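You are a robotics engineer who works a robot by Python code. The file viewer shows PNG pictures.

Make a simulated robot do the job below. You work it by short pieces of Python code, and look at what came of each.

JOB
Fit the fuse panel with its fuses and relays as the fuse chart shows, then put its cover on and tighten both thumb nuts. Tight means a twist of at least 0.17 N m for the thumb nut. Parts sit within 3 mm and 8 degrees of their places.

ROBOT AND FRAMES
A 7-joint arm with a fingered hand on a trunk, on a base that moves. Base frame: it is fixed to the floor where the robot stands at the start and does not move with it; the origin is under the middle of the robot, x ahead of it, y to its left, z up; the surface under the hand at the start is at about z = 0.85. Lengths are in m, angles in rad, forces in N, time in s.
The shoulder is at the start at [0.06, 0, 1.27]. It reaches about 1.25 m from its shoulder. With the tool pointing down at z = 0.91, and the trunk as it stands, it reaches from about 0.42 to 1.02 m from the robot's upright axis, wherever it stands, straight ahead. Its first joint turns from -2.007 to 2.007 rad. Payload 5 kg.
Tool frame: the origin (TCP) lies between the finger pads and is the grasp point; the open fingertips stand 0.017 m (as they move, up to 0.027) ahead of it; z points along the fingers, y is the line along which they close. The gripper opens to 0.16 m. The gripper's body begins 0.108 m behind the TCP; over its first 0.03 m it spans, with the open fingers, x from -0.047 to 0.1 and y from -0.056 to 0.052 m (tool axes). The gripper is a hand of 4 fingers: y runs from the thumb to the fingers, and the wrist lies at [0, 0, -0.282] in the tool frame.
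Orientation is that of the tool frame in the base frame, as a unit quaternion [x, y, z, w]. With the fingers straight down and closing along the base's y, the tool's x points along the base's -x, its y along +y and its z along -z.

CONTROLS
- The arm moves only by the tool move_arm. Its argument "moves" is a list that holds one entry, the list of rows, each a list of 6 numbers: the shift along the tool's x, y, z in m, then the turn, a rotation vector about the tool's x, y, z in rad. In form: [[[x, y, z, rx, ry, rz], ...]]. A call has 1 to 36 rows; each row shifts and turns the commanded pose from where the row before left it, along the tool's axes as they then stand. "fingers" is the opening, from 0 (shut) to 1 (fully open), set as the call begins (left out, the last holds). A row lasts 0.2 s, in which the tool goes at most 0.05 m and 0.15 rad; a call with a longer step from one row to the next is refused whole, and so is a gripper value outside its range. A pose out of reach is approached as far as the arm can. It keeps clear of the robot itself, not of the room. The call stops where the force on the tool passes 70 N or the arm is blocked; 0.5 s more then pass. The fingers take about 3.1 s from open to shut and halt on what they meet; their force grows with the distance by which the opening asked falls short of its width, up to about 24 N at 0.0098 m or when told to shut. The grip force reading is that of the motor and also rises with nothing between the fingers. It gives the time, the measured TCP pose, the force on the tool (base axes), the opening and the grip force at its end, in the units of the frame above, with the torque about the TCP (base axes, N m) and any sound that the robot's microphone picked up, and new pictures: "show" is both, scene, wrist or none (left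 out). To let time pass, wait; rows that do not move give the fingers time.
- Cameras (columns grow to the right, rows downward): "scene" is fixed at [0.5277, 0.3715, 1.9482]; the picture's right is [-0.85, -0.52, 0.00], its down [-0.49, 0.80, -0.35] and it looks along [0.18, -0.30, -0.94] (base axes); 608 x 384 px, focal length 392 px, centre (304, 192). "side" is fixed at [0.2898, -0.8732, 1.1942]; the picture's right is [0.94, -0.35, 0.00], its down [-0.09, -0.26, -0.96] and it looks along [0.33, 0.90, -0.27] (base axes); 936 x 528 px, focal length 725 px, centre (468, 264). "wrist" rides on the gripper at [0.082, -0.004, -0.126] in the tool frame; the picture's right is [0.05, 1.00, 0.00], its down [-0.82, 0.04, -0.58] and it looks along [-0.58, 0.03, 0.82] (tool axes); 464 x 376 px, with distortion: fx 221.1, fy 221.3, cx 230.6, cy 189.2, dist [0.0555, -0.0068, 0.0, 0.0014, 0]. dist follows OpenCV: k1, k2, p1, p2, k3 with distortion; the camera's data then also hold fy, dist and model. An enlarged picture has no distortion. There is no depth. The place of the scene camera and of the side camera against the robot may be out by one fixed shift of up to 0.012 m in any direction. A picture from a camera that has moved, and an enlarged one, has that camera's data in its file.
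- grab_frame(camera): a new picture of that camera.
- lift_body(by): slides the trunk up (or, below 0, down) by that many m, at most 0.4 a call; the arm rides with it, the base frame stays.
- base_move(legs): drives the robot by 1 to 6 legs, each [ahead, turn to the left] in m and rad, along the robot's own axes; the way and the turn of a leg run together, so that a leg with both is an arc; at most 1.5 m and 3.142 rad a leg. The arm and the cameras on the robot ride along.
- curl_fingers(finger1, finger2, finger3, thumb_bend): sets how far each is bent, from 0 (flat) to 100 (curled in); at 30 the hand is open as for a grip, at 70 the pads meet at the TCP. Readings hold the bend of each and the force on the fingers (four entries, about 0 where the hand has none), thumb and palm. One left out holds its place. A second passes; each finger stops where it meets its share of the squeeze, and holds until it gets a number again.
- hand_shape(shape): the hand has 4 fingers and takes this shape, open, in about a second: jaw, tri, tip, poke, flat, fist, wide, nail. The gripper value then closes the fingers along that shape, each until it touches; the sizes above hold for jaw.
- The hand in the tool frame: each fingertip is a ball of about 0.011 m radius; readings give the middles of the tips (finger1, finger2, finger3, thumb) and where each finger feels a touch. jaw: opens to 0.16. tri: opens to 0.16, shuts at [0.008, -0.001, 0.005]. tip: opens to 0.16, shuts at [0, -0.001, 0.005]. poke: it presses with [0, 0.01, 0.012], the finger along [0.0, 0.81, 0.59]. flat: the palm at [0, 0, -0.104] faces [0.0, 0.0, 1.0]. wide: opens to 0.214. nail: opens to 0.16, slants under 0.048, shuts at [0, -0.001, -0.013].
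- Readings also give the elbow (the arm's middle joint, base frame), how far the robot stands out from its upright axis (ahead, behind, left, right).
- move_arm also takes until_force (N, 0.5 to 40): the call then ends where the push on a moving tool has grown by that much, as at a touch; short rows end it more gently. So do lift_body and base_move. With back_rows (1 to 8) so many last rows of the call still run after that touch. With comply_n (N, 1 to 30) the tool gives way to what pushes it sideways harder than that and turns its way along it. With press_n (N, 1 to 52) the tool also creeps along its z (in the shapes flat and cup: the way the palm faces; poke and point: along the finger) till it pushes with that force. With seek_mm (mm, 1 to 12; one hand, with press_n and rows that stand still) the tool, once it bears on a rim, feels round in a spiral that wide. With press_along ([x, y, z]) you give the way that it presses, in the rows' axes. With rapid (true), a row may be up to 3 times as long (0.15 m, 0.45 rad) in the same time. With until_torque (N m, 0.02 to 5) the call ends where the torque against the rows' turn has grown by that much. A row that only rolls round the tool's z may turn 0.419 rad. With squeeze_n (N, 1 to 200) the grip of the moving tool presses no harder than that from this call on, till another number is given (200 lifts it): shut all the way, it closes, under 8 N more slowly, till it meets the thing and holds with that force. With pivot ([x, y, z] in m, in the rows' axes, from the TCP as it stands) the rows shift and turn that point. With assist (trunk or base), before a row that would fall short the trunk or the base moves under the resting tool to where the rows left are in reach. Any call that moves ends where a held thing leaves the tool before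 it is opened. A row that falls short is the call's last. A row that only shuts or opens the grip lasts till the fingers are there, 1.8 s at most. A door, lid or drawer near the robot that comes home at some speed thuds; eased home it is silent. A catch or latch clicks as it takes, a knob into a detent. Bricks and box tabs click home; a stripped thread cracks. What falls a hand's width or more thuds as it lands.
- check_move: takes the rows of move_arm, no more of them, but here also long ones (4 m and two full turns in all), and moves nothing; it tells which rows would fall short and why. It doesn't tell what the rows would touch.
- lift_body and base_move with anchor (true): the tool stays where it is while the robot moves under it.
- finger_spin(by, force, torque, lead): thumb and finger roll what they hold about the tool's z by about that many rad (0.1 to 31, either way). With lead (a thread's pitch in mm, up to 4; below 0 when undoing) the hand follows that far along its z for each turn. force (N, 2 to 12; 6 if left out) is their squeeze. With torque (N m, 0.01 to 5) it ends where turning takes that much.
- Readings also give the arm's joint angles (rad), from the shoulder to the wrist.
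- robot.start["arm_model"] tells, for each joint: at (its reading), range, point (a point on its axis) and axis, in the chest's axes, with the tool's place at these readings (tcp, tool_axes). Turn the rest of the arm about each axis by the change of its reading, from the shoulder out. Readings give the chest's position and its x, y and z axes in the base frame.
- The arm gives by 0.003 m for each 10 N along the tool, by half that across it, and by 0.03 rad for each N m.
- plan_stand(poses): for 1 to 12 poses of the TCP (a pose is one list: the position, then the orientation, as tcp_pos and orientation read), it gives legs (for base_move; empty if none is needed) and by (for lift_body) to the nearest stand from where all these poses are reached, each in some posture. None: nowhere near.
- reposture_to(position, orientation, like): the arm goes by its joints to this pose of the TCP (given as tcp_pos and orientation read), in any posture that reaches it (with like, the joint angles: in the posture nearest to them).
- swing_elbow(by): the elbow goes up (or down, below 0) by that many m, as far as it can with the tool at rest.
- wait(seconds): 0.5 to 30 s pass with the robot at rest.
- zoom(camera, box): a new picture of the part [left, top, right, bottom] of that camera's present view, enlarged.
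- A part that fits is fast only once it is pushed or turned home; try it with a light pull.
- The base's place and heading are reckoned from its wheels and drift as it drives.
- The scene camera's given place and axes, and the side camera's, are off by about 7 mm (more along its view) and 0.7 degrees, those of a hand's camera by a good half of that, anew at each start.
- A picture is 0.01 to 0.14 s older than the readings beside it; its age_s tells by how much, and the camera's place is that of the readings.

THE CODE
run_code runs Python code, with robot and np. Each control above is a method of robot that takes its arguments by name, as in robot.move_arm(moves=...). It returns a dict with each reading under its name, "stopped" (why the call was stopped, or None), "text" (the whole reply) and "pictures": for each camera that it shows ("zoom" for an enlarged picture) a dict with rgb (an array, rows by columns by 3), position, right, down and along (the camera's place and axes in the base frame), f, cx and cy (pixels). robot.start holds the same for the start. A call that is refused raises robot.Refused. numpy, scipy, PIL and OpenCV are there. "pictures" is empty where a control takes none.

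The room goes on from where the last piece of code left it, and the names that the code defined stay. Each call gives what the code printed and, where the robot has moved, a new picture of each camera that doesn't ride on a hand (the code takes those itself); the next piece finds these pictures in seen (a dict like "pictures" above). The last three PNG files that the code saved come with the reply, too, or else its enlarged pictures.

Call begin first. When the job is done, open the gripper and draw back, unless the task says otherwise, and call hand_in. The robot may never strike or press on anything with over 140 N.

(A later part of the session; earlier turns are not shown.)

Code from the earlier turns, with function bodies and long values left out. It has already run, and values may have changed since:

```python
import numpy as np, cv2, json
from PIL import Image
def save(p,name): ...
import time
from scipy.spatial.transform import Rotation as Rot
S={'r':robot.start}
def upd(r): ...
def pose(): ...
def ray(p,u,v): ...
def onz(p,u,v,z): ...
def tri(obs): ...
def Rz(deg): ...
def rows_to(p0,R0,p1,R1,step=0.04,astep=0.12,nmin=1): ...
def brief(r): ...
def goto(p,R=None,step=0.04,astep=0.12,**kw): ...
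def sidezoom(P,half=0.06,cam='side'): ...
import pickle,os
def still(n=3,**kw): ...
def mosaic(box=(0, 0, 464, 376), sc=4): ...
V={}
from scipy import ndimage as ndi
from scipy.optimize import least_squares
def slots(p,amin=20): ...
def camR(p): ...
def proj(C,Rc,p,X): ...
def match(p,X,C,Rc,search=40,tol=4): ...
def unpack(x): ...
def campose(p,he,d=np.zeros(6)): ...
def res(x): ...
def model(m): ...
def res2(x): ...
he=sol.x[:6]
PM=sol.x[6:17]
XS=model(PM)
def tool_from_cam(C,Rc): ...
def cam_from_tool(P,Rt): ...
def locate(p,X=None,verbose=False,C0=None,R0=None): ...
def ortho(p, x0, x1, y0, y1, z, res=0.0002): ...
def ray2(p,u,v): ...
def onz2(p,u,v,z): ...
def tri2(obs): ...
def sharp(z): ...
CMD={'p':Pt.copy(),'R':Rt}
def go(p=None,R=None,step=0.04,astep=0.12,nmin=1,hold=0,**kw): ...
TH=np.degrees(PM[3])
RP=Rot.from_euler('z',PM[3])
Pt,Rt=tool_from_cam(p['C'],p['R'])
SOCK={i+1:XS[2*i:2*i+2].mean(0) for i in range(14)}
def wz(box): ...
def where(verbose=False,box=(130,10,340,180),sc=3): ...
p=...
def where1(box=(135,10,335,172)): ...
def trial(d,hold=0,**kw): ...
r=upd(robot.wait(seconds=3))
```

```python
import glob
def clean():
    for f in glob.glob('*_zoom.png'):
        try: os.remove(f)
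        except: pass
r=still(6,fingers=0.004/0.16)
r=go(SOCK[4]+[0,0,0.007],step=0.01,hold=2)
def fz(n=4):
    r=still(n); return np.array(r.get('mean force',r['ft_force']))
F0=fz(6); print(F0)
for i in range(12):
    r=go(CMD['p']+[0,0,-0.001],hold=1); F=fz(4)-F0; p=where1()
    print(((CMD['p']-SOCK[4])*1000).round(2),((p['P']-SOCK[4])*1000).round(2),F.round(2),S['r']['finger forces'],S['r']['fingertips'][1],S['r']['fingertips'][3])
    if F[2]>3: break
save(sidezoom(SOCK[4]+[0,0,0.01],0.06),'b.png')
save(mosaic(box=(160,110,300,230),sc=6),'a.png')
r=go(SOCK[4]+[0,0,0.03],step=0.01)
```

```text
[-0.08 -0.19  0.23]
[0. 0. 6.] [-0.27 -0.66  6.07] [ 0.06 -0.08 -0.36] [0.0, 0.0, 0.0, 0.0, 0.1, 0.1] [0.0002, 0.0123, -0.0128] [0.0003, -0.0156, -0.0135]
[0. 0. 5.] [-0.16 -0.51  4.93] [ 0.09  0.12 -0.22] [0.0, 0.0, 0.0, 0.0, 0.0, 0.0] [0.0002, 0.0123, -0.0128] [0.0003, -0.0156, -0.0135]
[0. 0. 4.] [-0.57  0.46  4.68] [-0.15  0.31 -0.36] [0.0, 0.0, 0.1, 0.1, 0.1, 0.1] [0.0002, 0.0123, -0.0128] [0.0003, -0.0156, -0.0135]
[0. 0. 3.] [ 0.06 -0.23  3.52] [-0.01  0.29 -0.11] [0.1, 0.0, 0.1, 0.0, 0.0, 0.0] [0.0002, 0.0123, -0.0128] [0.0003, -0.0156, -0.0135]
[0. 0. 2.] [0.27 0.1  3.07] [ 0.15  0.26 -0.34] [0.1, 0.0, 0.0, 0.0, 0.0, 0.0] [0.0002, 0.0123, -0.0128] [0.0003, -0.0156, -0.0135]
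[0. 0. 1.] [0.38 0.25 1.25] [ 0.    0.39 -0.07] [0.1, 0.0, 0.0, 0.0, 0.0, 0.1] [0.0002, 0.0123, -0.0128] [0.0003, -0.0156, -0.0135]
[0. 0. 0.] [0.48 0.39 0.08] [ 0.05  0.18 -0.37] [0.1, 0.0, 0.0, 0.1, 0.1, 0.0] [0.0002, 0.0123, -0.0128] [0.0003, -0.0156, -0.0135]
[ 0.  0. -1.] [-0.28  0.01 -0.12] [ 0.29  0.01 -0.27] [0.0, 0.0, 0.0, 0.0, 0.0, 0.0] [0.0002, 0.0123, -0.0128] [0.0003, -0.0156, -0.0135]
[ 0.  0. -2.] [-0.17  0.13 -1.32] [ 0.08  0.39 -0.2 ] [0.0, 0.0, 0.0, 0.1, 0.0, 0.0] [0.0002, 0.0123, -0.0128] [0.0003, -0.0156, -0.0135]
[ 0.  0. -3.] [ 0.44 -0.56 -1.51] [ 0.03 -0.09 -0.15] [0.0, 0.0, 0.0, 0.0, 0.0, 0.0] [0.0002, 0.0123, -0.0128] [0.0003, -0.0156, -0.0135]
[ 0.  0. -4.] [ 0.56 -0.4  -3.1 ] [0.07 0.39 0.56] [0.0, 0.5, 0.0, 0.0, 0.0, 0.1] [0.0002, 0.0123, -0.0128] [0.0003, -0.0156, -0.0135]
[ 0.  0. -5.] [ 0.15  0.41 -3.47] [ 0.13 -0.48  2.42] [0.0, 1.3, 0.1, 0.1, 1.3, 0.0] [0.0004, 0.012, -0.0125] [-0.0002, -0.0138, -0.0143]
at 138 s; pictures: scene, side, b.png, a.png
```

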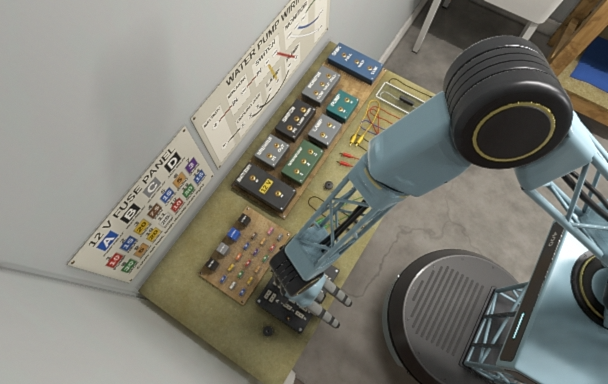

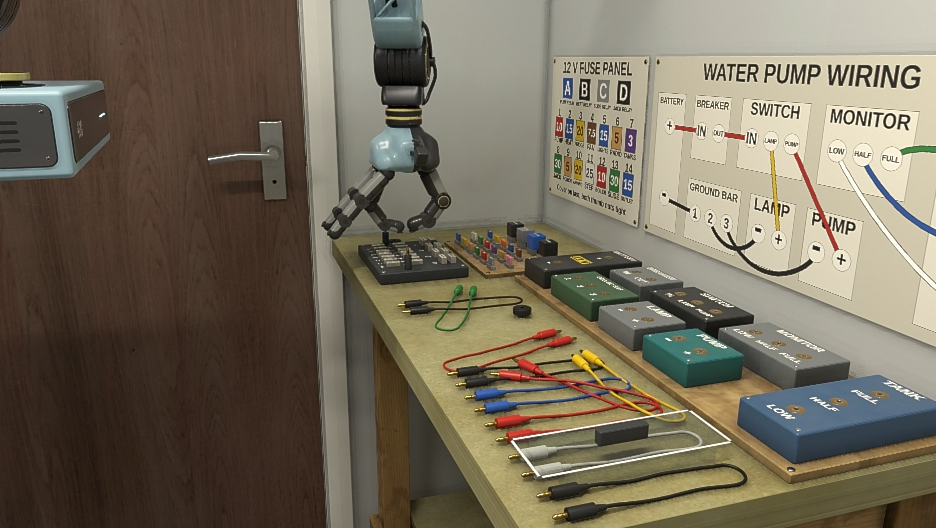

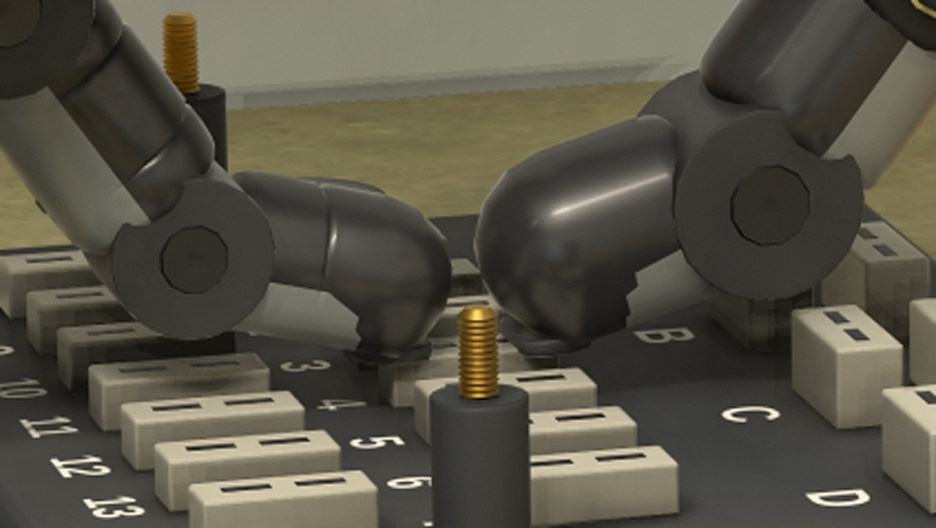

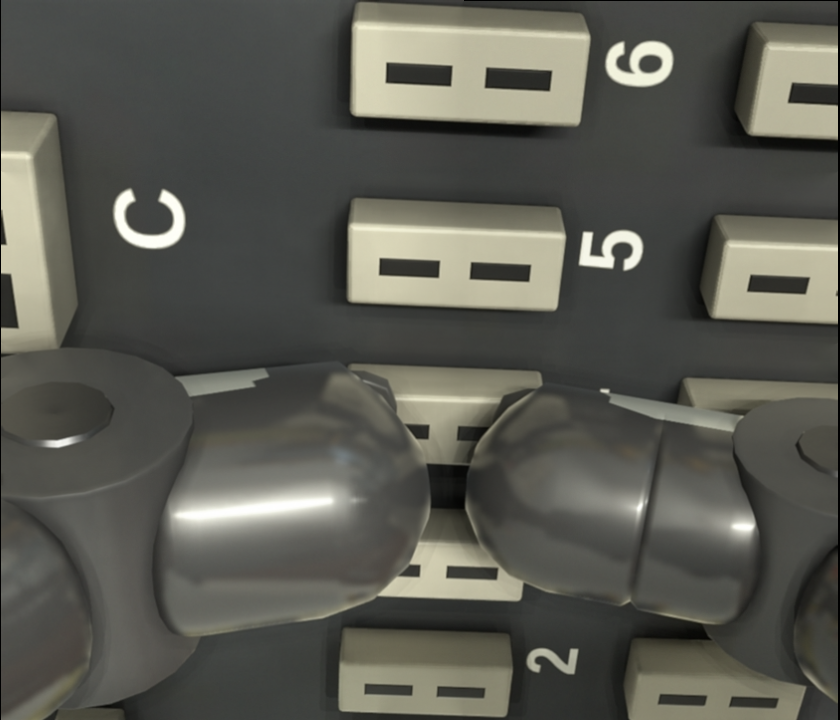

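```python
NAILZ=0.003
def edge_obs(p,segs,n=7,w=5,sig=3.0,gmin=5,mask=None):
    # segs: list of (A,B) world points; returns (seg index, t, measured uv, normal, strength)
    im=p.get('_b')
    if im is None: im=p['_b']=cv2.GaussianBlur(p['rgb'].astype(np.float32),(0,0),0.8)
    H,W=im.shape[:2]; out=[]
    for si,(A,B) in enumerate(segs):
        ab=proj(p['C'],p['R'],p,np.array([A,B])); T=ab[1]-ab[0]; L=np.linalg.norm(T)
        if L<3: continue
        T/=L; N=np.array([-T[1],T[0]]); nn=int(np.clip(L/5,2,n))
        for t in (np.arange(nn)+0.5)/nn:
            c=proj(p['C'],p['R'],p,np.array(A)*(1-t)+np.array(B)*t)[0]
            if not(w+3<c[0]<W-w-3 and w+3<c[1]<H-w-3): continue
            if mask is not None and mask[int(c[1]),int(c[0])]: continue
            s=np.arange(-w-1,w+1.01,0.25); hw=min(2.0,L/nn/2); k=np.array([-hw,0,hw])
            G=c[None,None]+s[:,None,None]*N+k[None,:,None]*T
            pr=cv2.remap(im,G[...,0].astype(np.float32),G[...,1].astype(np.float32),cv2.INTER_LINEAR).mean(1)
            g=np.linalg.norm(pr[4:]-pr[:-4],axis=1); ss=s[2:-2]
            loc=np.r_[False,(g[1:-1]>=g[:-2])&(g[1:-1]>=g[2:]),False]
            sc=np.where(loc,g*np.exp(-0.5*(ss/sig)**2),0); j=int(np.argmax(sc))
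            if sc[j]==0 or g[j]<gmin: continue
            a,b=max(0,j-5),min(len(g),j+6); ww=np.clip(g[a:b]-0.6*g[j],0,None)
            out.append((si,t,c+N*(ww@ss[a:b])/ww.sum(),N,g[j]))
    return out
def edge_fit(ps,segfun,x0,sigma,iters=((7,4),(4,2),(2.5,1.5)),mask=None,n=7,gmin=5):
    x=np.array(x0,float); sigma=np.array(sigma,float)
    for w,sg in iters:
        obs=[edge_obs(p,segfun(x,p),n=n,w=w,sig=sg,mask=mask,gmin=gmin) for p in ps]
        def f(y):
            xx=x0+y*sigma; r=[y]
            for p,ob in zip(ps,obs):
                if not ob: continue
                sg_=np.array(segfun(xx,p)); i=[o[0] for o in ob]; t=np.array([o[1] for o in ob])[:,None]
                uv=proj(p['C'],p['R'],p,sg_[i,0]*(1-t)+sg_[i,1]*t)
                r.append(np.sum((uv-np.array([o[2] for o in ob]))*np.array([o[3] for o in ob]),1)/0.35)
            return np.concatenate(r)
        k=len(x)
        def rho(z):
            o=np.empty((3,len(z))); o[0]=2*np.log1p(z/2); o[1]=1/(1+z/2); o[2]=-0.5/(1+z/2)**2
            o[0,:k]=z[:k]; o[1,:k]=1; o[2,:k]=0
            return o
        s=least_squares(f,(x-x0)/sigma,loss=rho); x=x0+s.x*sigma
    r=s.fun[len(x):]*0.35
    return x,len(r),(float(np.median(np.abs(r))) if len(r) else None)
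def draw(p,segs,up=2,box=None,col=(0,255,255)):
    im=cv2.resize(p['rgb'],None,fx=up,fy=up,interpolation=cv2.INTER_CUBIC)
    for A,B in segs:
        a,b=(proj(p['C'],p['R'],p,np.array([A,B]))+0.5)*up-0.5
        cv2.line(im,tuple((a*16).round().astype(int).tolist()),tuple((b*16).round().astype(int).tolist()),col,1,cv2.LINE_AA,4)
    if box is not None: im=im[box[1]*up:box[3]*up,box[0]*up:box[2]*up]
    return im
def top_segs(c,L,Wd,p,yaw=None):
    # silhouette edges of a top face (those facing away from the camera); long axis along tray y
    Rr=RP if yaw is None else Rot.from_euler('z',yaw)
    ex,ey=Rr.apply([1,0,0]),Rr.apply([0,1,0]); c=np.array(c); d=p['C']-c; out=[]
    for s in (-1,1):
        if s*(d@ex)<Wd/2+0.004: out.append((c+s*ex*Wd/2-ey*L*0.42,c+s*ex*Wd/2+ey*L*0.42))
        if s*(d@ey)<L/2+0.004: out.append((c+s*ey*L/2-ex*Wd*0.3,c+s*ey*L/2+ex*Wd*0.3))
    return out
def traypos(x,r,c): return np.array(x[:3])+Rot.from_euler('z',x[3]).apply([r*x[4],(3-c)*x[5],0])
cells=[(r,c) for r in range(3) for c in range(6) if (r,c)!=(2,5)]
def trayseg(x,p): return [s for r,c in cells for s in top_segs(traypos(x0T,r,c),0.0191,0.0051,p)] if x is None else sum([top_segs_fixed(x,r,c,p) for r,c in cells],[])
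x0T=np.array([0.7284,0.2699,0.8804,PM[3],0.032,0.036,0.0191,0.0051])
def top_segs_fixed(x,r,c,p):
    Rr=Rot.from_euler('z',x[3]); ex,ey=Rr.apply([1,0,0]),Rr.apply([0,1,0]); cc=traypos(x,r,c); d=p['C']-traypos(x0T,r,c); L,Wd=x[6],x[7]; out=[]
    for s in (-1,1):
        if s*(d@ex)<0: out.append((cc+s*ex*Wd/2-ey*L*0.42,cc+s*ex*Wd/2+ey*L*0.42))
        if s*(d@ey)<0: out.append((cc+s*ey*L/2-ex*Wd*0.3,cc+s*ey*L/2+ex*Wd*0.3))
    return out
t0=time.time()
xT,n,e=edge_fit([V[k] for k in 'aefhij'],trayseg,x0T,[.002,.002,.002,.02,.001,.001,.001,.001],iters=((4,2.5),(2.5,1.5)),n=3)
print(xT*1000,n,e,time.time()-t0)
Image.fromarray(draw(V['e'],trayseg(xT,V['e']),up=3,box=(480,70,800,610))).save('a.png')
p=mosaic(box=(160,110,300,230),sc=6); Cc,Rc=cam_from_tool([0,0,0],Rot.identity()); p['C'],p['R']=Cc,Rc
print('finger ball',onz2(p,565,492,-0.003-0.0122)*1000,'thumb ball',onz2(p,315,492,-0.003-0.014)*1000,'nail corners',onz2(p,388,378,-0.004)*1000,onz2(p,510,392,-0.004)*1000)
```

```text
[728.4172 269.6689 879.4623 -33.0509  32.0368  36.0065  19.067    5.0239] 395 0.20515610826933647 3.945387363433838
finger ball [  1.2431  12.6763 -15.2   ] thumb ball [  1.3145 -13.0781 -17.    ] nail corners [ 7.3213 -6.1099 -4.    ] [ 6.1941  7.1342 -4.    ]
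at 138 s; pictures: a.png
```

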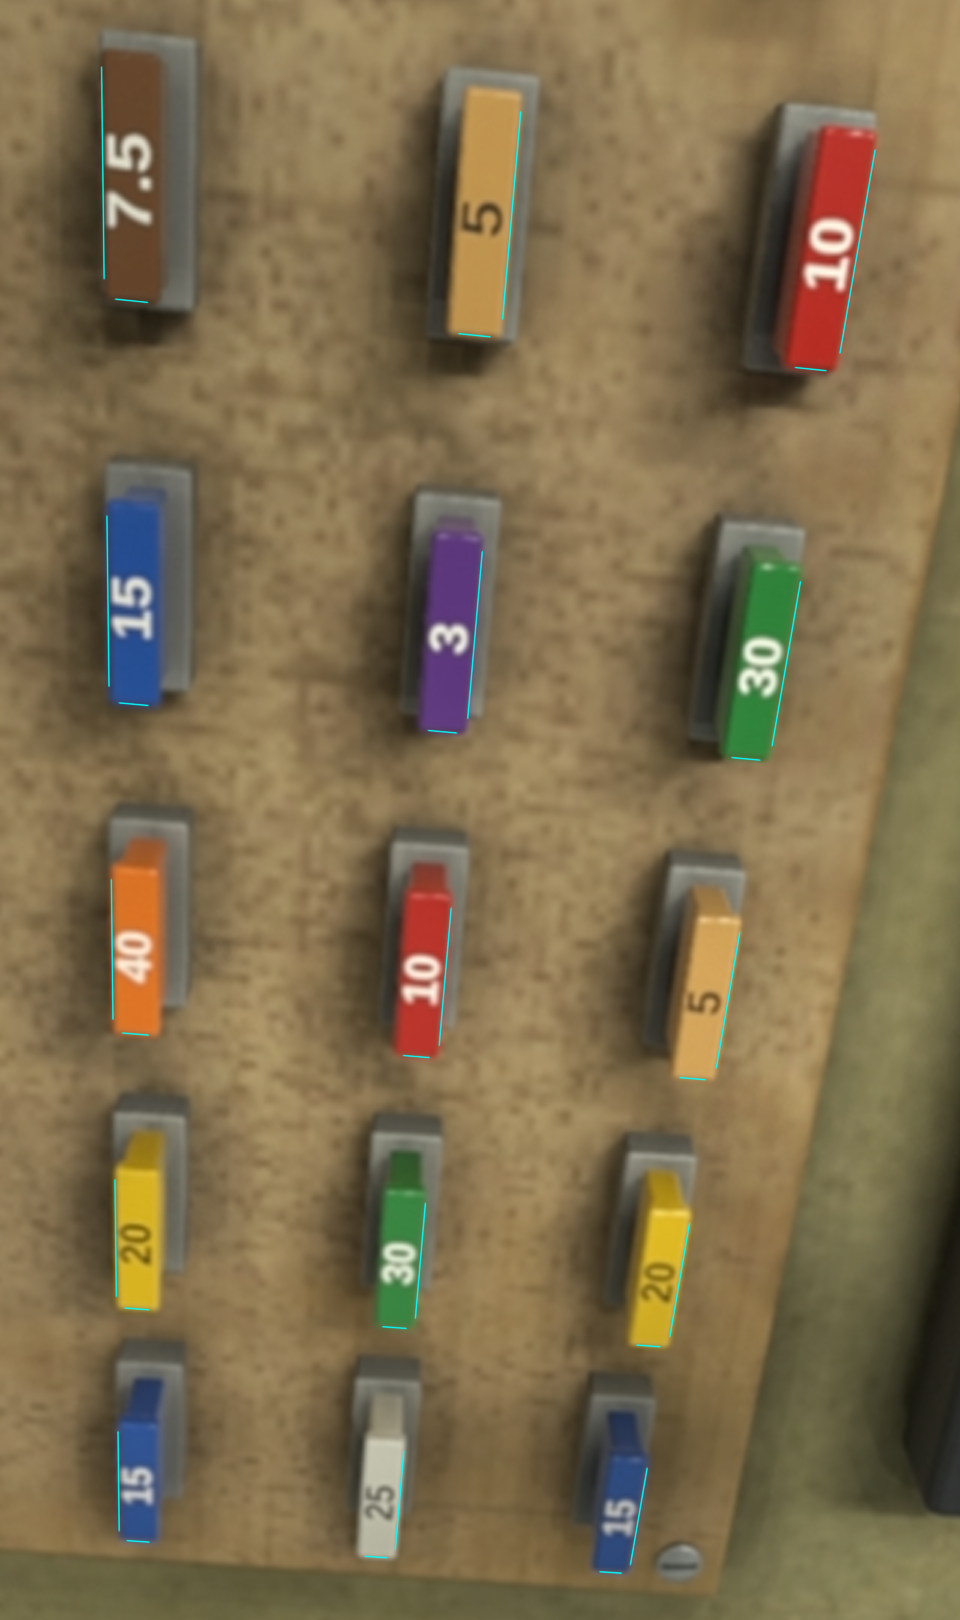

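```python
xT[2]=0.8797
def boxpts(c,h,yaw=None):
    Rr=RP if yaw is None else Rot.from_euler('z',yaw)
    return np.array(c)+Rr.apply(np.array([[a,b,cc] for a in(-1,1) for b in(-1,1) for cc in(-1,1)])*h)
RELT=[np.array([0.8384,0.2592,0.8964])+RP.apply([0,(2-i)*0.054,0]) for i in range(4)]
STUD={'R':np.array([0.5844,0.2032,0.9055])}; STUD['L']=STUD['R']+RP.apply([0,0.168,0])
filled=set()
def occluders():
    B=[]
    for r,c in cells:
        t=traypos(xT,r,c); B+=[boxpts(t-[0,0,0.0065],[0.003,0.010,0.007]),boxpts(t-[0,0,0.0165],[0.005,0.0115,0.0045])]
    for t in RELT: B.append(boxpts(t-[0,0,0.018],[0.015,0.015,0.019]))
    for k,c in SOCK.items():
        if isinstance(k,int):
            B.append(boxpts(c-[0,0,0.0037],[0.0115,0.0048,0.004]))
            if k in filled: B.append(boxpts(c+[0,0,0.0065],[0.010,0.003,0.007]))
        else:
            B.append(boxpts(c-[0,0,0.0057],[0.0128,0.0115,0.006]))
            if k in filled: B.append(boxpts(c+[0,0,0.013],[0.014,0.014,0.014]))
    for s in STUD.values(): B.append(boxpts(s-[0,0,0.017],[0.006,0.006,0.018]))
    return B
# hand silhouette (nail / tip pinch) as capsules in the tool frame
def hand_mask(p,openw=None):
    m=np.zeros(p['rgb'].shape[:2],np.uint8); Cc,Rc=cam_from_tool([0,0,0],Rot.identity())
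    ft=np.array(p.get('ft',S['r']['fingertips']))+[0.001,0,-0.003]
    chains=[[ft[1],ft[1]+[0,0.026,-0.01],ft[1]+[0,0.045,-0.045],[0,0.04,-0.11]],[ft[3],ft[3]+[0,-0.026,-0.008],ft[3]+[0,-0.052,-0.045],[0,-0.04,-0.11]],[ft[0],[0.03,0.04,-0.11]],[ft[2],[-0.03,0.04,-0.11]]]
    for ch in chains:
        for a,b in zip(ch[:-1],ch[1:]):
            for t in np.linspace(0,1,6):
                X_=np.array(a)*(1-t)+np.array(b)*t; zc=Rc.inv().apply(X_-Cc)[2]; uv=proj(Cc,Rc,p,X_)[0]
                cv2.circle(m,(int(uv[0]),int(uv[1])),int(0.019*p['f']/zc),1,-1)
    return m
def occ_mask(p,hand=True,extra=()):
    m=hand_mask(p) if hand else np.zeros(p['rgb'].shape[:2],np.uint8)
    for b in occluders()+list(extra):
        if np.min(p['R'].inv().apply(b-p['C'])[:,2])<0.02: continue
        cv2.fillConvexPoly(m,cv2.convexHull(np.clip(proj(p['C'],p['R'],p,b),-5000,5000).round().astype(np.int32)),1)
    m[p['rgb'].sum(2)==0]=1; m[:3]=1;m[-3:]=1;m[:,:3]=1;m[:,-3:]=1
    return m
RES=0.0002
def ortho_g(p,pl,m):
    uv=proj(p['C'],p['R'],p,pl['pts']).reshape(*pl['shape'],2).astype(np.float32)
    g=p['rgb'].astype(np.float32).mean(2)
    o=cv2.remap(g,uv[...,0],uv[...,1],cv2.INTER_CUBIC); v=cv2.remap((1-m).astype(np.uint8),uv[...,0],uv[...,1],cv2.INTER_NEAREST).astype(np.float32)
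    lo=cv2.GaussianBlur(o*v,(0,0),pl['hp'])/np.maximum(cv2.GaussianBlur(v,(0,0),pl['hp']),1e-3)
    return cv2.GaussianBlur((o-lo)*v,(0,0),1.0),v
def plane(x0,x1,y0,y1,z,hp):
    xs=np.arange(x1,x0,-RES); ys=np.arange(y1,y0,-RES); YY,XX=np.meshgrid(ys,xs)
    return dict(pts=np.c_[XX.ravel(),YY.ravel(),np.full(XX.size,z)],shape=XX.shape,x1=x1,y1=y1,z=z,hp=hp)
for k in V: V[k]['ft']=[[0.03,0.123,-0.013],[0,0.09,0.007],[-0.03,0.122,-0.013],[0,-0.093,0.005]]
V['j']['ft']=[[0.03,0.125,-0.014],[0,0.02,-0.012],[-0.03,0.124,-0.014],[0,-0.022,-0.014]]
MK={k:occ_mask(V[k]) for k in 'abcefghij'}
def agree(pl,ks):
    O=[ortho_g(V[k],pl,MK[k]) for k in ks]; s=0;n=0
    for i in range(len(O)):
        for j in range(i):
            v=O[i][1]*O[j][1]; s+=(O[i][0]*O[j][0]*v).sum(); n+=np.sqrt((O[i][0]**2*v).sum()*(O[j][0]**2*v).sum())
    return s/n
print([(z,round(agree(plane(0.715,0.82,0.19,0.385,z,6),'efij'),3)) for z in (0.859,0.8595,0.860,0.8605,0.861)])
print([(z,round(agree(plane(0.54,0.645,0.21,0.365,z,20),'abfgh'),3)) for z in (0.8715,0.872,0.8725,0.873)])
```

```text
[(0.859, np.float32(0.456)), (0.8595, np.float32(0.671)), (0.86, np.float32(0.837)), (0.8605, np.float32(0.894)), (0.861, np.float32(0.824))]
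[(0.8715, np.float32(0.798)), (0.872, np.float32(0.912)), (0.8725, np.float32(0.967)), (0.873, np.float32(0.941))]
at 138 s; pictures: none, as the robot has not moved
```

```python
WOOD=plane(0.70,0.855,0.165,0.40,0.8605,6); LAB=plane(0.53,0.685,0.185,0.39,0.8726,20)
def build(pl,ks,inside):
    acc=0;w=0
    for k in ks:
        o,v=ortho_g(V[k],pl,MK[k]); d=np.linalg.norm(pl['pts']-V[k]['C'],axis=1).reshape(pl['shape']); ww=v/d**6
        acc=acc+o*ww; w=w+ww
    pl['ref']=(acc/np.maximum(w,1e-9)).astype(np.float32); pl['v']=((w>0)&inside(pl['pts']).reshape(pl['shape'])).astype(np.float32)
def loc_in(o,hx0,hx1,hy0,hy1):
    def f(P):
        q=RP.inv().apply(P-o); return (q[:,0]>hx0)&(q[:,0]<hx1)&(q[:,1]>hy0)&(q[:,1]<hy1)
    return f
build(WOOD,'cefhij',loc_in(np.array([0.7124,0.1768,0.86]),-0.003,0.128,-0.003,0.208))
build(LAB,'abfgh',loc_in(PM[:3],-0.052,0.07,-0.078,0.078))
# patch centres
HP=20
WOOD['pat']=[(i,j) for i in range(HP+12,WOOD['shape'][0]-HP-12,32) for j in range(HP+12,WOOD['shape'][1]-HP-12,32) if WOOD['v'][i-HP:i+HP,j-HP:j+HP].mean()>0.8]
lab,n=ndi.label(ndi.binary_dilation((LAB['ref']*LAB['v'])>35,iterations=5)); cs=ndi.center_of_mass(lab>0,lab,range(1,n+1)); ar=ndi.sum(lab>0,lab,range(1,n+1))
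LAB['pat']=[(int(a),int(b)) for (a,b),A in zip(cs,ar) if A>500]
print(len(WOOD['pat']),len(LAB['pat']))
def plane_obs(p,pl,m,sr=10,minv=0.55,minc=0.55):
    o,v=ortho_g(p,pl,m); out=[]
    for i,j in pl['pat']:
        if i-HP-sr<0 or j-HP-sr<0 or i+HP+sr>o.shape[0] or j+HP+sr>o.shape[1]: continue
        mv=(v[i-HP:i+HP,j-HP:j+HP]*pl['v'][i-HP:i+HP,j-HP:j+HP])
        if mv.mean()<minv: continue
        T=o[i-HP:i+HP,j-HP:j+HP]*mv; Rf=pl['ref'][i-HP-sr:i+HP+sr,j-HP-sr:j+HP+sr]
        num=cv2.matchTemplate(Rf,T,cv2.TM_CCORR); den=np.sqrt(np.maximum(cv2.matchTemplate(Rf*Rf,mv,cv2.TM_CCORR),1e-6)*(T*T).sum()+1e-9); c=num/den
        a,b=np.unravel_index(np.argmax(c),c.shape)
        if c[a,b]<minc or a in(0,2*sr) or b in(0,2*sr): continue
        da=0.5*(c[a-1,b]-c[a+1,b])/(c[a-1,b]-2*c[a,b]+c[a+1,b]); db=0.5*(c[a,b-1]-c[a,b+1])/(c[a,b-1]-2*c[a,b]+c[a,b+1])
        Xc=np.array([pl['x1']-(i-0.5)*RES,pl['y1']-(j-0.5)*RES,pl['z']]); Xr=Xc-np.array([a+da-sr,b+db-sr,0])*RES
        out.append((Xr,proj(p['C'],p['R'],p,Xc)[0],0.3))
    return out
def locate2(p,planes,use_slots=True,extra=(),init=None):
    C0,R0=campose(p,he) if init is None else init
    p['C'],p['R']=C0,R0; k=p['f']/663.6; p['sl']=slots(p) if use_slots else np.zeros((0,3)); d=np.zeros(6); info=None
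    for it,sr in enumerate((22,6,3)):
        m=occ_mask(p,extra=extra); ob=[]
        for pl in planes: ob+=plane_obs(p,pl,m,sr=sr,minv=0.55 if pl is WOOD else 0.7,minc=0.55 if pl is WOOD else 0.8)
        npl=len(ob)
        if len(p['sl'])>=3:
            mm=match(p,XS,p['C'],p['R'],search=(20*k if it==0 else 0.1),tol=(2.5*k if it==0 else 1.2*k))[0]
            if len(mm)>=3: ob+=[(XS[i],p['sl'][j,:2],0.12) for i,j in mm]
        if len(ob)<4: info=(0,0,None); break
        Xw=np.array([o[0] for o in ob]); U=np.array([o[1] for o in ob]); sg=np.array([o[2] for o in ob])[:,None]
        f=lambda d: np.r_[((proj(C0+d[:3],Rot.from_rotvec(d[3:])*R0,p,Xw)-U)/sg).ravel(),d[:3]/0.0015,d[3:]/0.003]
        s=least_squares(f,d,loss='soft_l1',x_scale=0.001); s=least_squares(f,s.x,loss='cauchy',f_scale=2,x_scale=0.001); d=s.x
        p['C'],p['R']=C0+d[:3],Rot.from_rotvec(d[3:])*R0
        info=(npl,len(ob)-npl,round(float(np.median(np.abs(s.fun[:-6].reshape(-1,2)*sg))),3))
    p['P'],p['Rt']=tool_from_cam(p['C'],p['R']); p['info']=info
    return info
for k,pl in (('j',[WOOD]),('e',[WOOD]),('f',[LAB]),('h',[LAB])):
    q={a:b for a,b in V[k].items() if a not in('C','R')}; t0=time.time(); inf=locate2(q,pl,use_slots=False)
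    print(k,inf,(q['P']-tool_from_cam(V[k]['C'],V[k]['R'])[0])*1000,time.time()-t0)
Image.fromarray(np.hstack([(WOOD['ref']*WOOD['v']*5+128).clip(0,255)[:775],(LAB['ref']*LAB['v']+128).clip(0,255)[:775]]).astype(np.uint8)).save('a.png')
```

```text
413 18
j (143, 0, 0.049) [ 0.0194  0.0586 -0.0103] 2.1746604442596436
e (325, 0, 0.058) [-0.0947 -0.0559  0.1609] 4.7195961475372314
f (18, 0, 0.019) [ 0.1513 -0.0208 -0.0513] 0.9832396507263184
h (18, 0, 0.023) [-0.0111 -0.0094  0.0533] 0.8812639713287354
at 138 s; pictures: none, as the robot has not moved
```

```python
PIN=np.array([0.0012,0.0003,-0.003])   # nail-bottom centre in the tool frame
RTRAY=Rz(TH); RPAN=Rz(90+TH)
def look(planes,box=(125,20,335,190),use_slots=True,extra=()):
    p=wz(box); p['ft']=S['r']['fingertips']; locate2(p,planes,use_slots=use_slots,extra=extra); return p
def sync(p,a=0.6):
    CMD['p']=CMD['p']+a*(p['P']-CMD['p']); CMD['R']=p['Rt']
def nailpos(p): return p['P']+p['Rt'].apply(PIN)
def tcp_for(N,R): return np.array(N)-R.apply(PIN)
def approach_fuse(r_,c_,depth=0.0036,opening=0.016):
    top=traypos(xT,r_,c_); R=RTRAY
    if CMD['p'][2]<0.935: go([*CMD['p'][:2],0.94])
    go(tcp_for(top+[0,0,0.06],R),R,astep=0.14,fingers=opening/0.16)
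    go(tcp_for(top+[0,0,0.012],R),R,step=0.02,hold=1)
    p=look([WOOD]); print(' hover',p['info'],((nailpos(p)-top)*1000).round(2)); sync(p,0.8)
    go(tcp_for(top+[0,0,0.003],R),R,step=0.01,hold=1)
    p=look([WOOD]); print(' near',p['info'],((nailpos(p)-top)*1000).round(2)); sync(p,0.5)
    tgt=top-[0,0,depth]
    for i in range(5):
        r=go(tcp_for(tgt,R),R,step=0.004,hold=2)
        p=look([WOOD]); e=nailpos(p)-tgt; print(' down',p['info'],(e*1000).round(2),r.get('mean force'),r['finger forces'])
        if abs(e[2])<0.0005 and abs(e[1])<0.0009 and abs(e[0])<0.0012: break
        sync(p,0.6); go(tcp_for(tgt+[0,0,0.002],R),R)
    return p
p=approach_fuse(0,4)
save(mosaic(box=(160,100,300,220),sc=6),'a.png'); save(sidezoom(traypos(xT,0,4),0.07),'b.png'); clean()
```

```text
hover (32, 8, 0.077) [ 0.82  0.68 12.86]
 near (26, 8, 0.062) [-0.35 -0.21  3.12]
 down (25, 8, 0.074) [ 0.22 -0.24  1.95] [-0.17, 0.33, 3.36] [0.0, 0.1, 0.1, 0.0, 4.2, 0.0]
 down (25, 8, 0.077) [ 0.15 -0.06  1.9 ] [0.58, 0.79, 9.42] [0.0, 0.1, 0.1, 0.0, 9.0, 0.0]
 down (25, 8, 0.066) [0.09 0.54 1.99] [-1.02, 0.14, 12.08] [0.1, 1.0, 0.0, 0.0, 11.0, 0.0]
 down (25, 8, 0.056) [0.33 0.16 2.04] [0.09, 0.54, 13.71] [0.1, 0.0, 0.0, 0.0, 13.4, 0.0]
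 down (25, 8, 0.074) [-0.01 -0.01  1.86] [1.27, 0.56, 17.3] [0.0, 0.4, 0.0, 0.1, 17.3, 0.1]
at 151 s; pictures: scene, side, a.png, b.png
```

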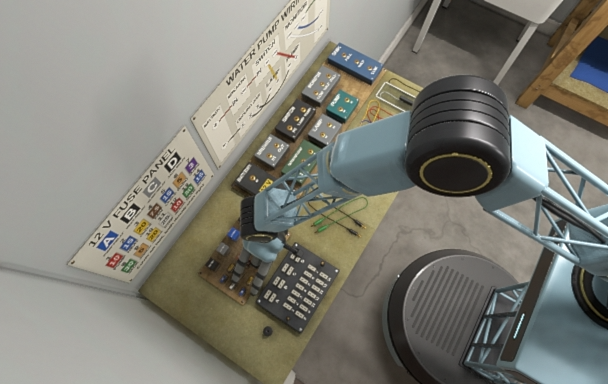

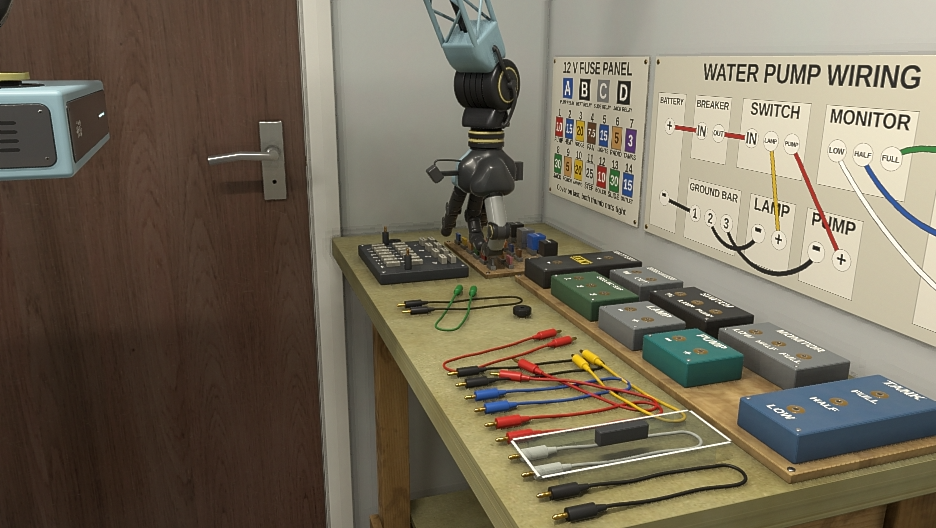

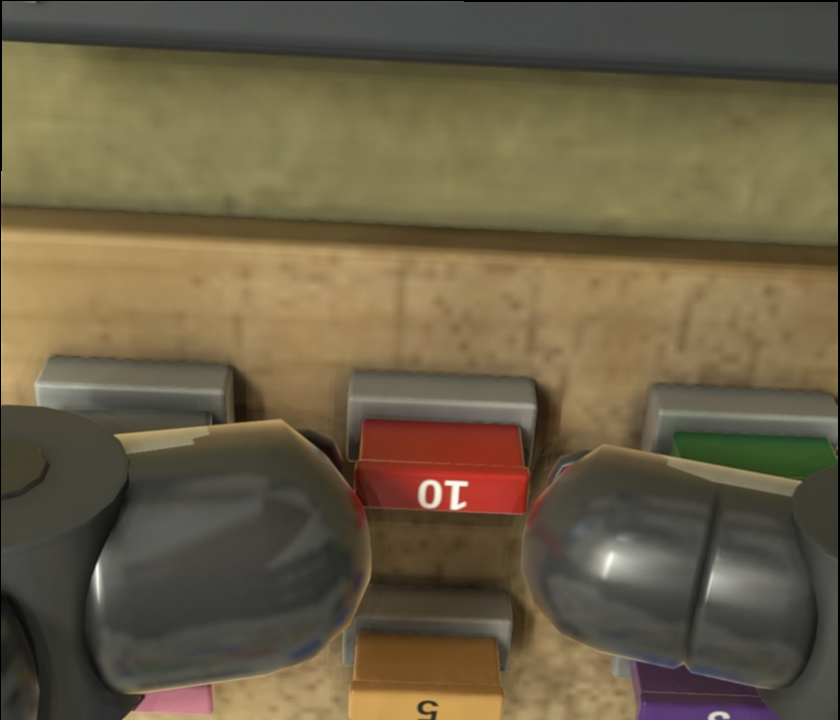

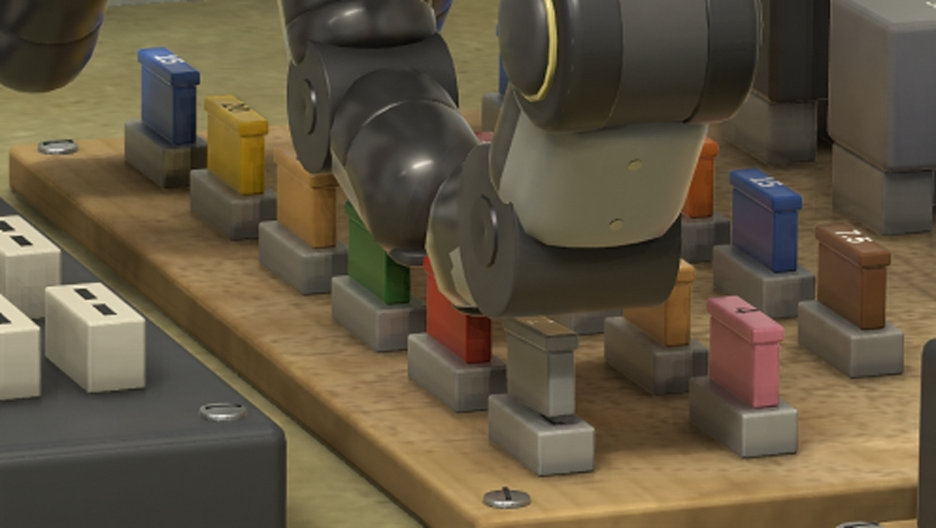

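```python
r=go(CMD['p']+[0,0,0.022],step=0.005,hold=2); brief(r)
p=look([WOOD]); sync(p,1.0); print(p['info'],(nailpos(p)-traypos(xT,0,4))*1000)
save(mosaic(box=(120,80,300,200),sc=6),'a.png'); save(sidezoom(traypos(xT,0,4),0.06),'b.png'); clean()
```

```text
t 152.6 pos [0.7277, 0.2311, 0.8888] q [0.014, 1.0, 0.006, -0.002] F [0.6, 0.6, 0.2] T [0.01, 0.01, -0.01] w 0.0166 gf 0.0 ff [0.0, 0.0, 0.0, 0.0, 0.0, 0.1] stop None
(30, 8, 0.065) [-0.6056 -1.2936 13.4299]
at 153 s; pictures: scene, side, a.png, b.png
```

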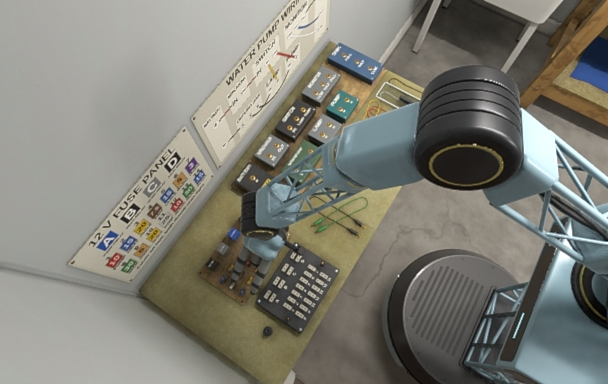

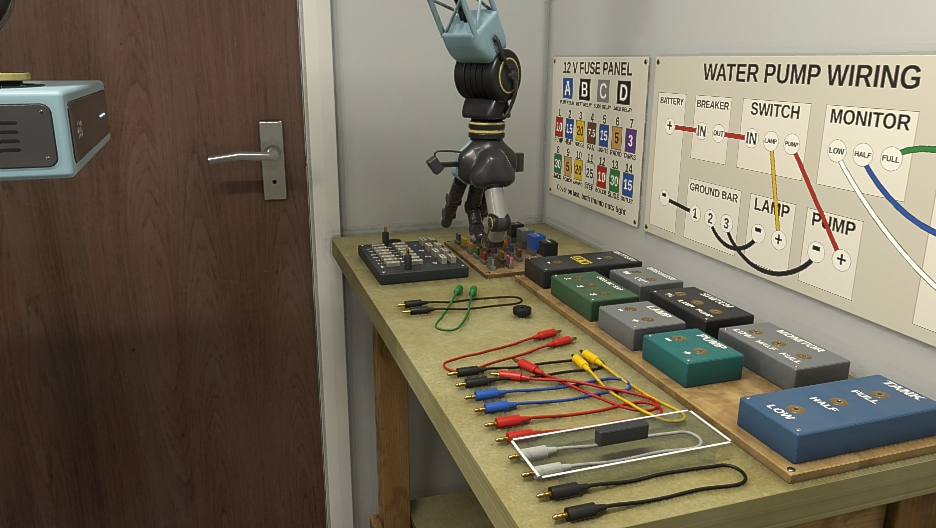

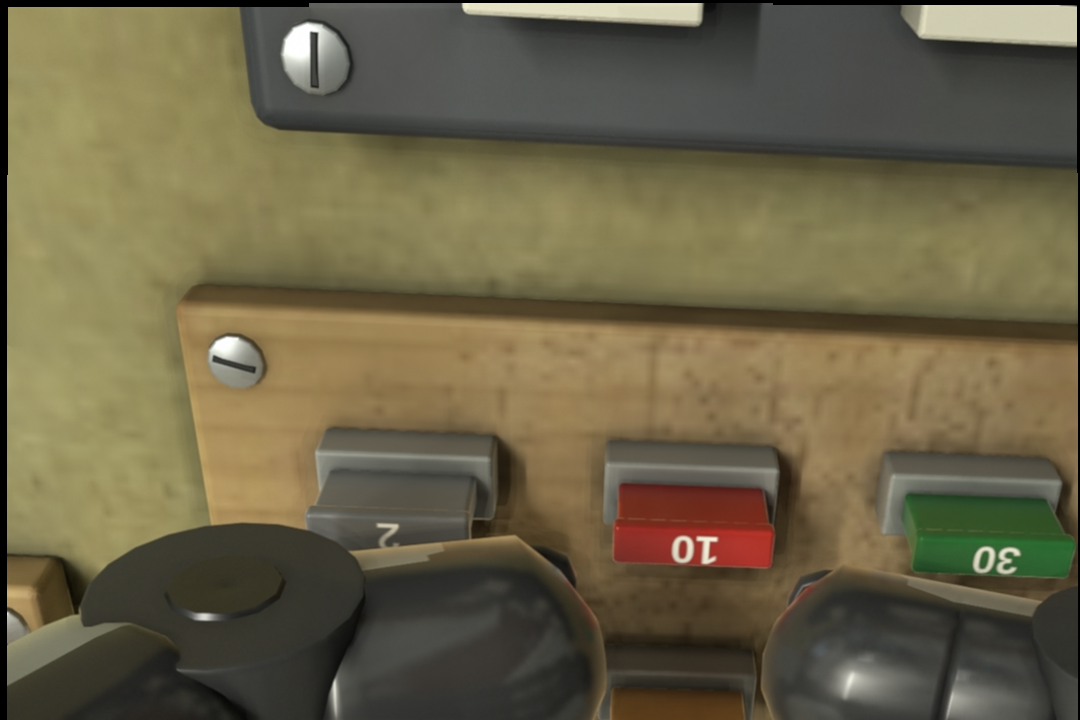

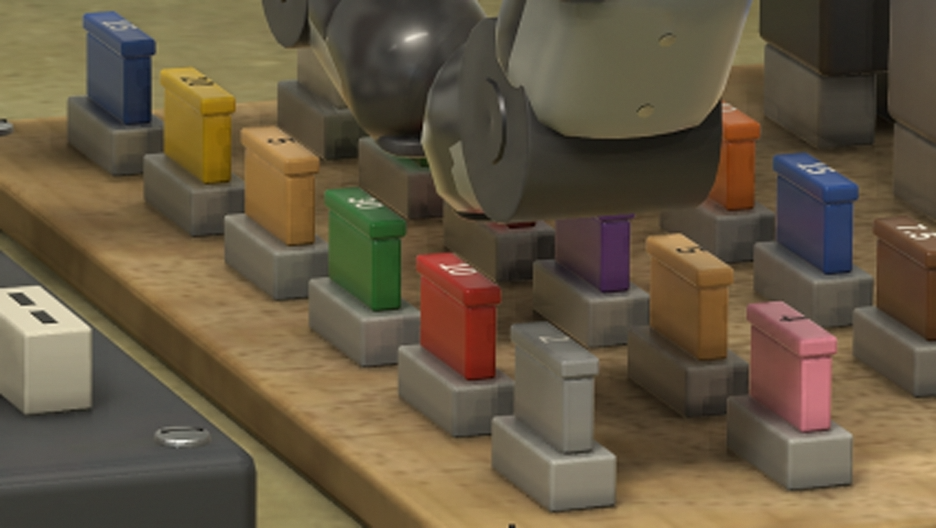

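```python
def approach_fuse(r_,c_,depth=0.0018,opening=0.0152,travel=True):
    top=traypos(xT,r_,c_); R=RTRAY
    if travel:
        if CMD['p'][2]<0.935: go([*CMD['p'][:2],0.94])
        go(tcp_for(top+[0,0,0.06],R),R,astep=0.14,fingers=opening/0.16)
        go(tcp_for(top+[0,0,0.012],R),R,step=0.02,hold=1)
        p=look([WOOD]); print(' hover',p['info'],((nailpos(p)-top)*1000).round(2),S['r']['gripper_width']); sync(p,0.8)
    go(tcp_for(top+[0,0,0.002],R),R,step=0.01,hold=1)
    p=look([WOOD]); print(' near',p['info'],((nailpos(p)-top)*1000).round(2)); sync(p,0.5)
    tgt=top-[0,0,depth]
    for i in range(6):
        r=go(tcp_for(tgt,R),R,step=0.004,hold=3)
        p=look([WOOD]); e=nailpos(p)-tgt; Fz=r['mean force'][2]; print(' down',p['info'],(e*1000).round(2),r.get('mean force'),r['finger forces'])
        if abs(e[2])<0.00045 and abs(e[1])<0.0009 and abs(e[0])<0.0012 and Fz<5: return p,True
        d=0.6*(p['P']-CMD['p'])
        if Fz>1.5: d[2]=-0.0003*(Fz-1)
        CMD['p']=CMD['p']+d; CMD['R']=p['Rt']; go(tcp_for(tgt+[0,0,0.003],R),R)
    return p,False
still(4,fingers=0.0152/0.16); print(S['r']['gripper_width'])
p,ok=approach_fuse(0,4,travel=False); print(ok)
if ok:
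    r=still(6,fingers=0,squeeze_n=12); brief(r); print(r['fingertips'],r.get('mean force'))
    save(mosaic(box=(190,130,275,200),sc=6),'a.png')
    for i in range(3):
        r=go(CMD['p']+[0,0,0.0012],hold=3); p=look([WOOD]); print((nailpos(p)-traypos(xT,0,4))*1000,r.get('mean force'),r['gripper_width'],r['finger forces'],r['text'].split('\n')[-1])
    save(mosaic(box=(190,130,275,200),sc=6),'b.png'); save(sidezoom(traypos(xT,0,4),0.06),'c.png')
clean()
```

```text
0.0166
 near (26, 8, 0.063) [-0.61  1.63  3.02]
 down (25, 8, 0.062) [0.27 0.02 0.68] [0.08, 0.07, 2.08] [0.0, 0.1, 0.0, 0.0, 1.5, 0.0]
 down (25, 8, 0.068) [-0.32 -0.15  1.02] [-0.44, -0.13, -0.35] [0.1, 0.0, 0.0, 0.0, 0.0, 0.0]
 down (24, 8, 0.057) [-0.02  0.48  0.41] [0.16, -0.02, 1.44] [0.0, 0.1, 0.0, 0.0, 1.6, 0.0]
True
t 160.8 pos [0.7275, 0.2331, 0.8739] q [0.013, 1.0, 0.006, 0.002] F [-0.3, 0.4, 2.2] T [0.24, -0.12, 0.09] w 0.0109 gf 12.4 ff [0.0, 8.7, 3.2, 0.0, 11.1, 0.0] stop None
[[0.0295, 0.0958, 0.0041], [-0.0001, 0.0158, -0.0122], [-0.0302, 0.1195, -0.0101], [0.0004, -0.0192, -0.0143]] [-0.03, 0.26, 2.06]
[ 0.3851  0.3414 -0.6315] [-0.63, 1.51, 2.28] 0.0109 [0.0, 9.0, 2.9, 0.0, 9.6, 0.1] chest axes: [[1.0, 0.0001, 0.0], [-0.0001, 1.0, -0.0002], [0.0, 0.0002, 1.0]]
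[0.4924 0.4705 1.2439] [-0.78, 0.45, 2.0] 0.0109 [0.1, 8.7, 3.4, 0.1, 10.4, 0.1] chest axes: [[1.0, -0.0001, 0.0], [0.0001, 1.0, -0.0001], [0.0, 0.0001, 1.0]]
[-0.3927  0.6117  2.8408] [0.18, 1.23, 2.81] 0.0108 [0.0, 9.2, 3.6, 0.0, 9.8, 0.0] chest axes: [[1.0, 0.0001, 0.0], [-0.0001, 1.0, -0.0002], [0.0, 0.0002, 1.0]]
at 164 s; pictures: scene, side, a.png, b.png, c.png
```

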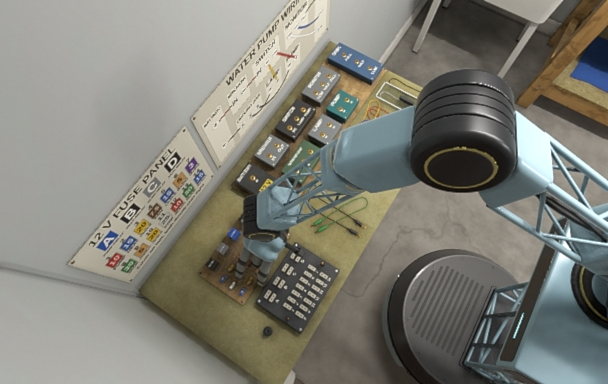

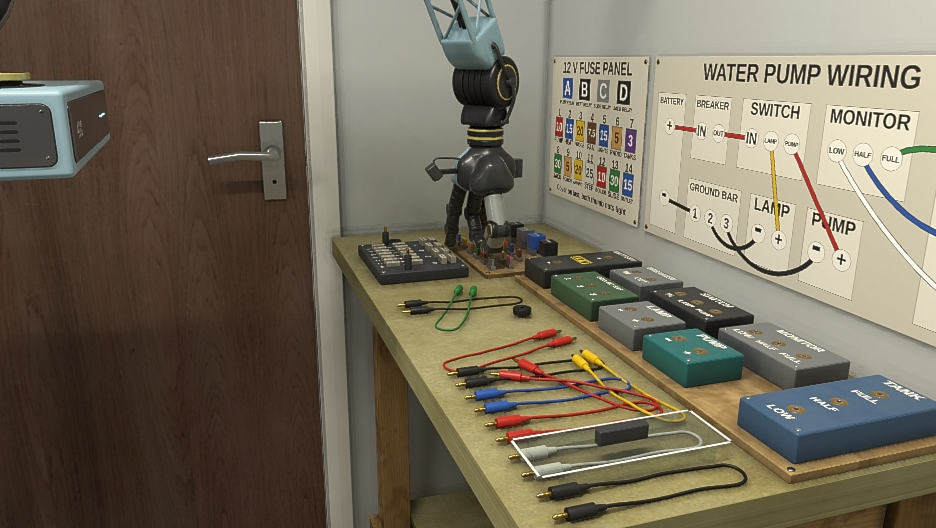

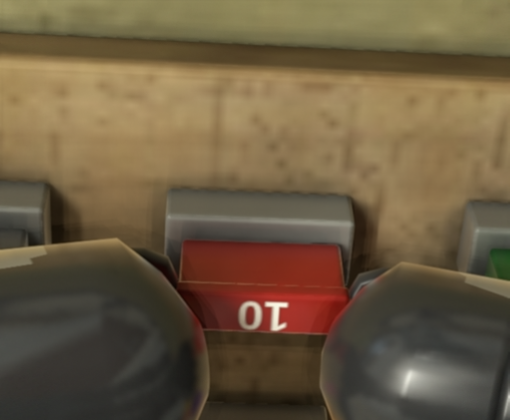

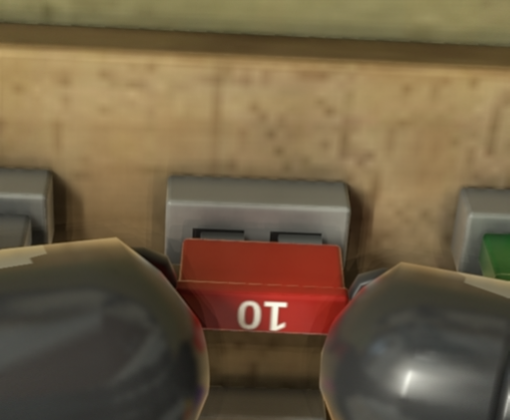

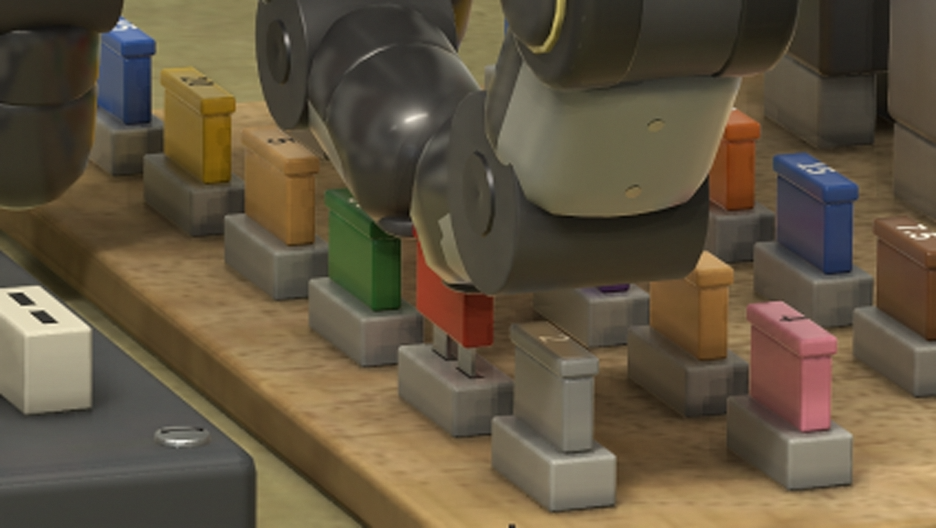

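```python
save(sidezoom(traypos(xT,1,1),0.06),'a.png')
r=still(5,fingers=0.0075/0.16,squeeze_n=200); brief(r); print(r['fingertips'],r.get('mean force'),r['bend'])
save(sidezoom(traypos(xT,1,1),0.06),'b.png')
save(mosaic(box=(190,130,275,200),sc=6),'c.png'); clean()
```

```text
t 165.0 pos [0.7289, 0.2336, 0.8795] q [0.014, 1.0, 0.007, 0.003] F [0.3, 1.0, 3.4] T [0.37, -0.11, 0.03] w 0.0103 gf 7.2 ff [0.0, 6.1, 3.9, 0.1, 6.6, 0.0] stop None
[[0.03, 0.0944, 0.0037], [0.0002, 0.0161, -0.0106], [-0.0296, 0.1101, -0.0032], [-0.0007, -0.019, -0.014]] [0.12, 1.58, 3.84] [28.0, 72.0, 15.0, 58.0]
at 165 s; pictures: scene, side, a.png, b.png, c.png
```

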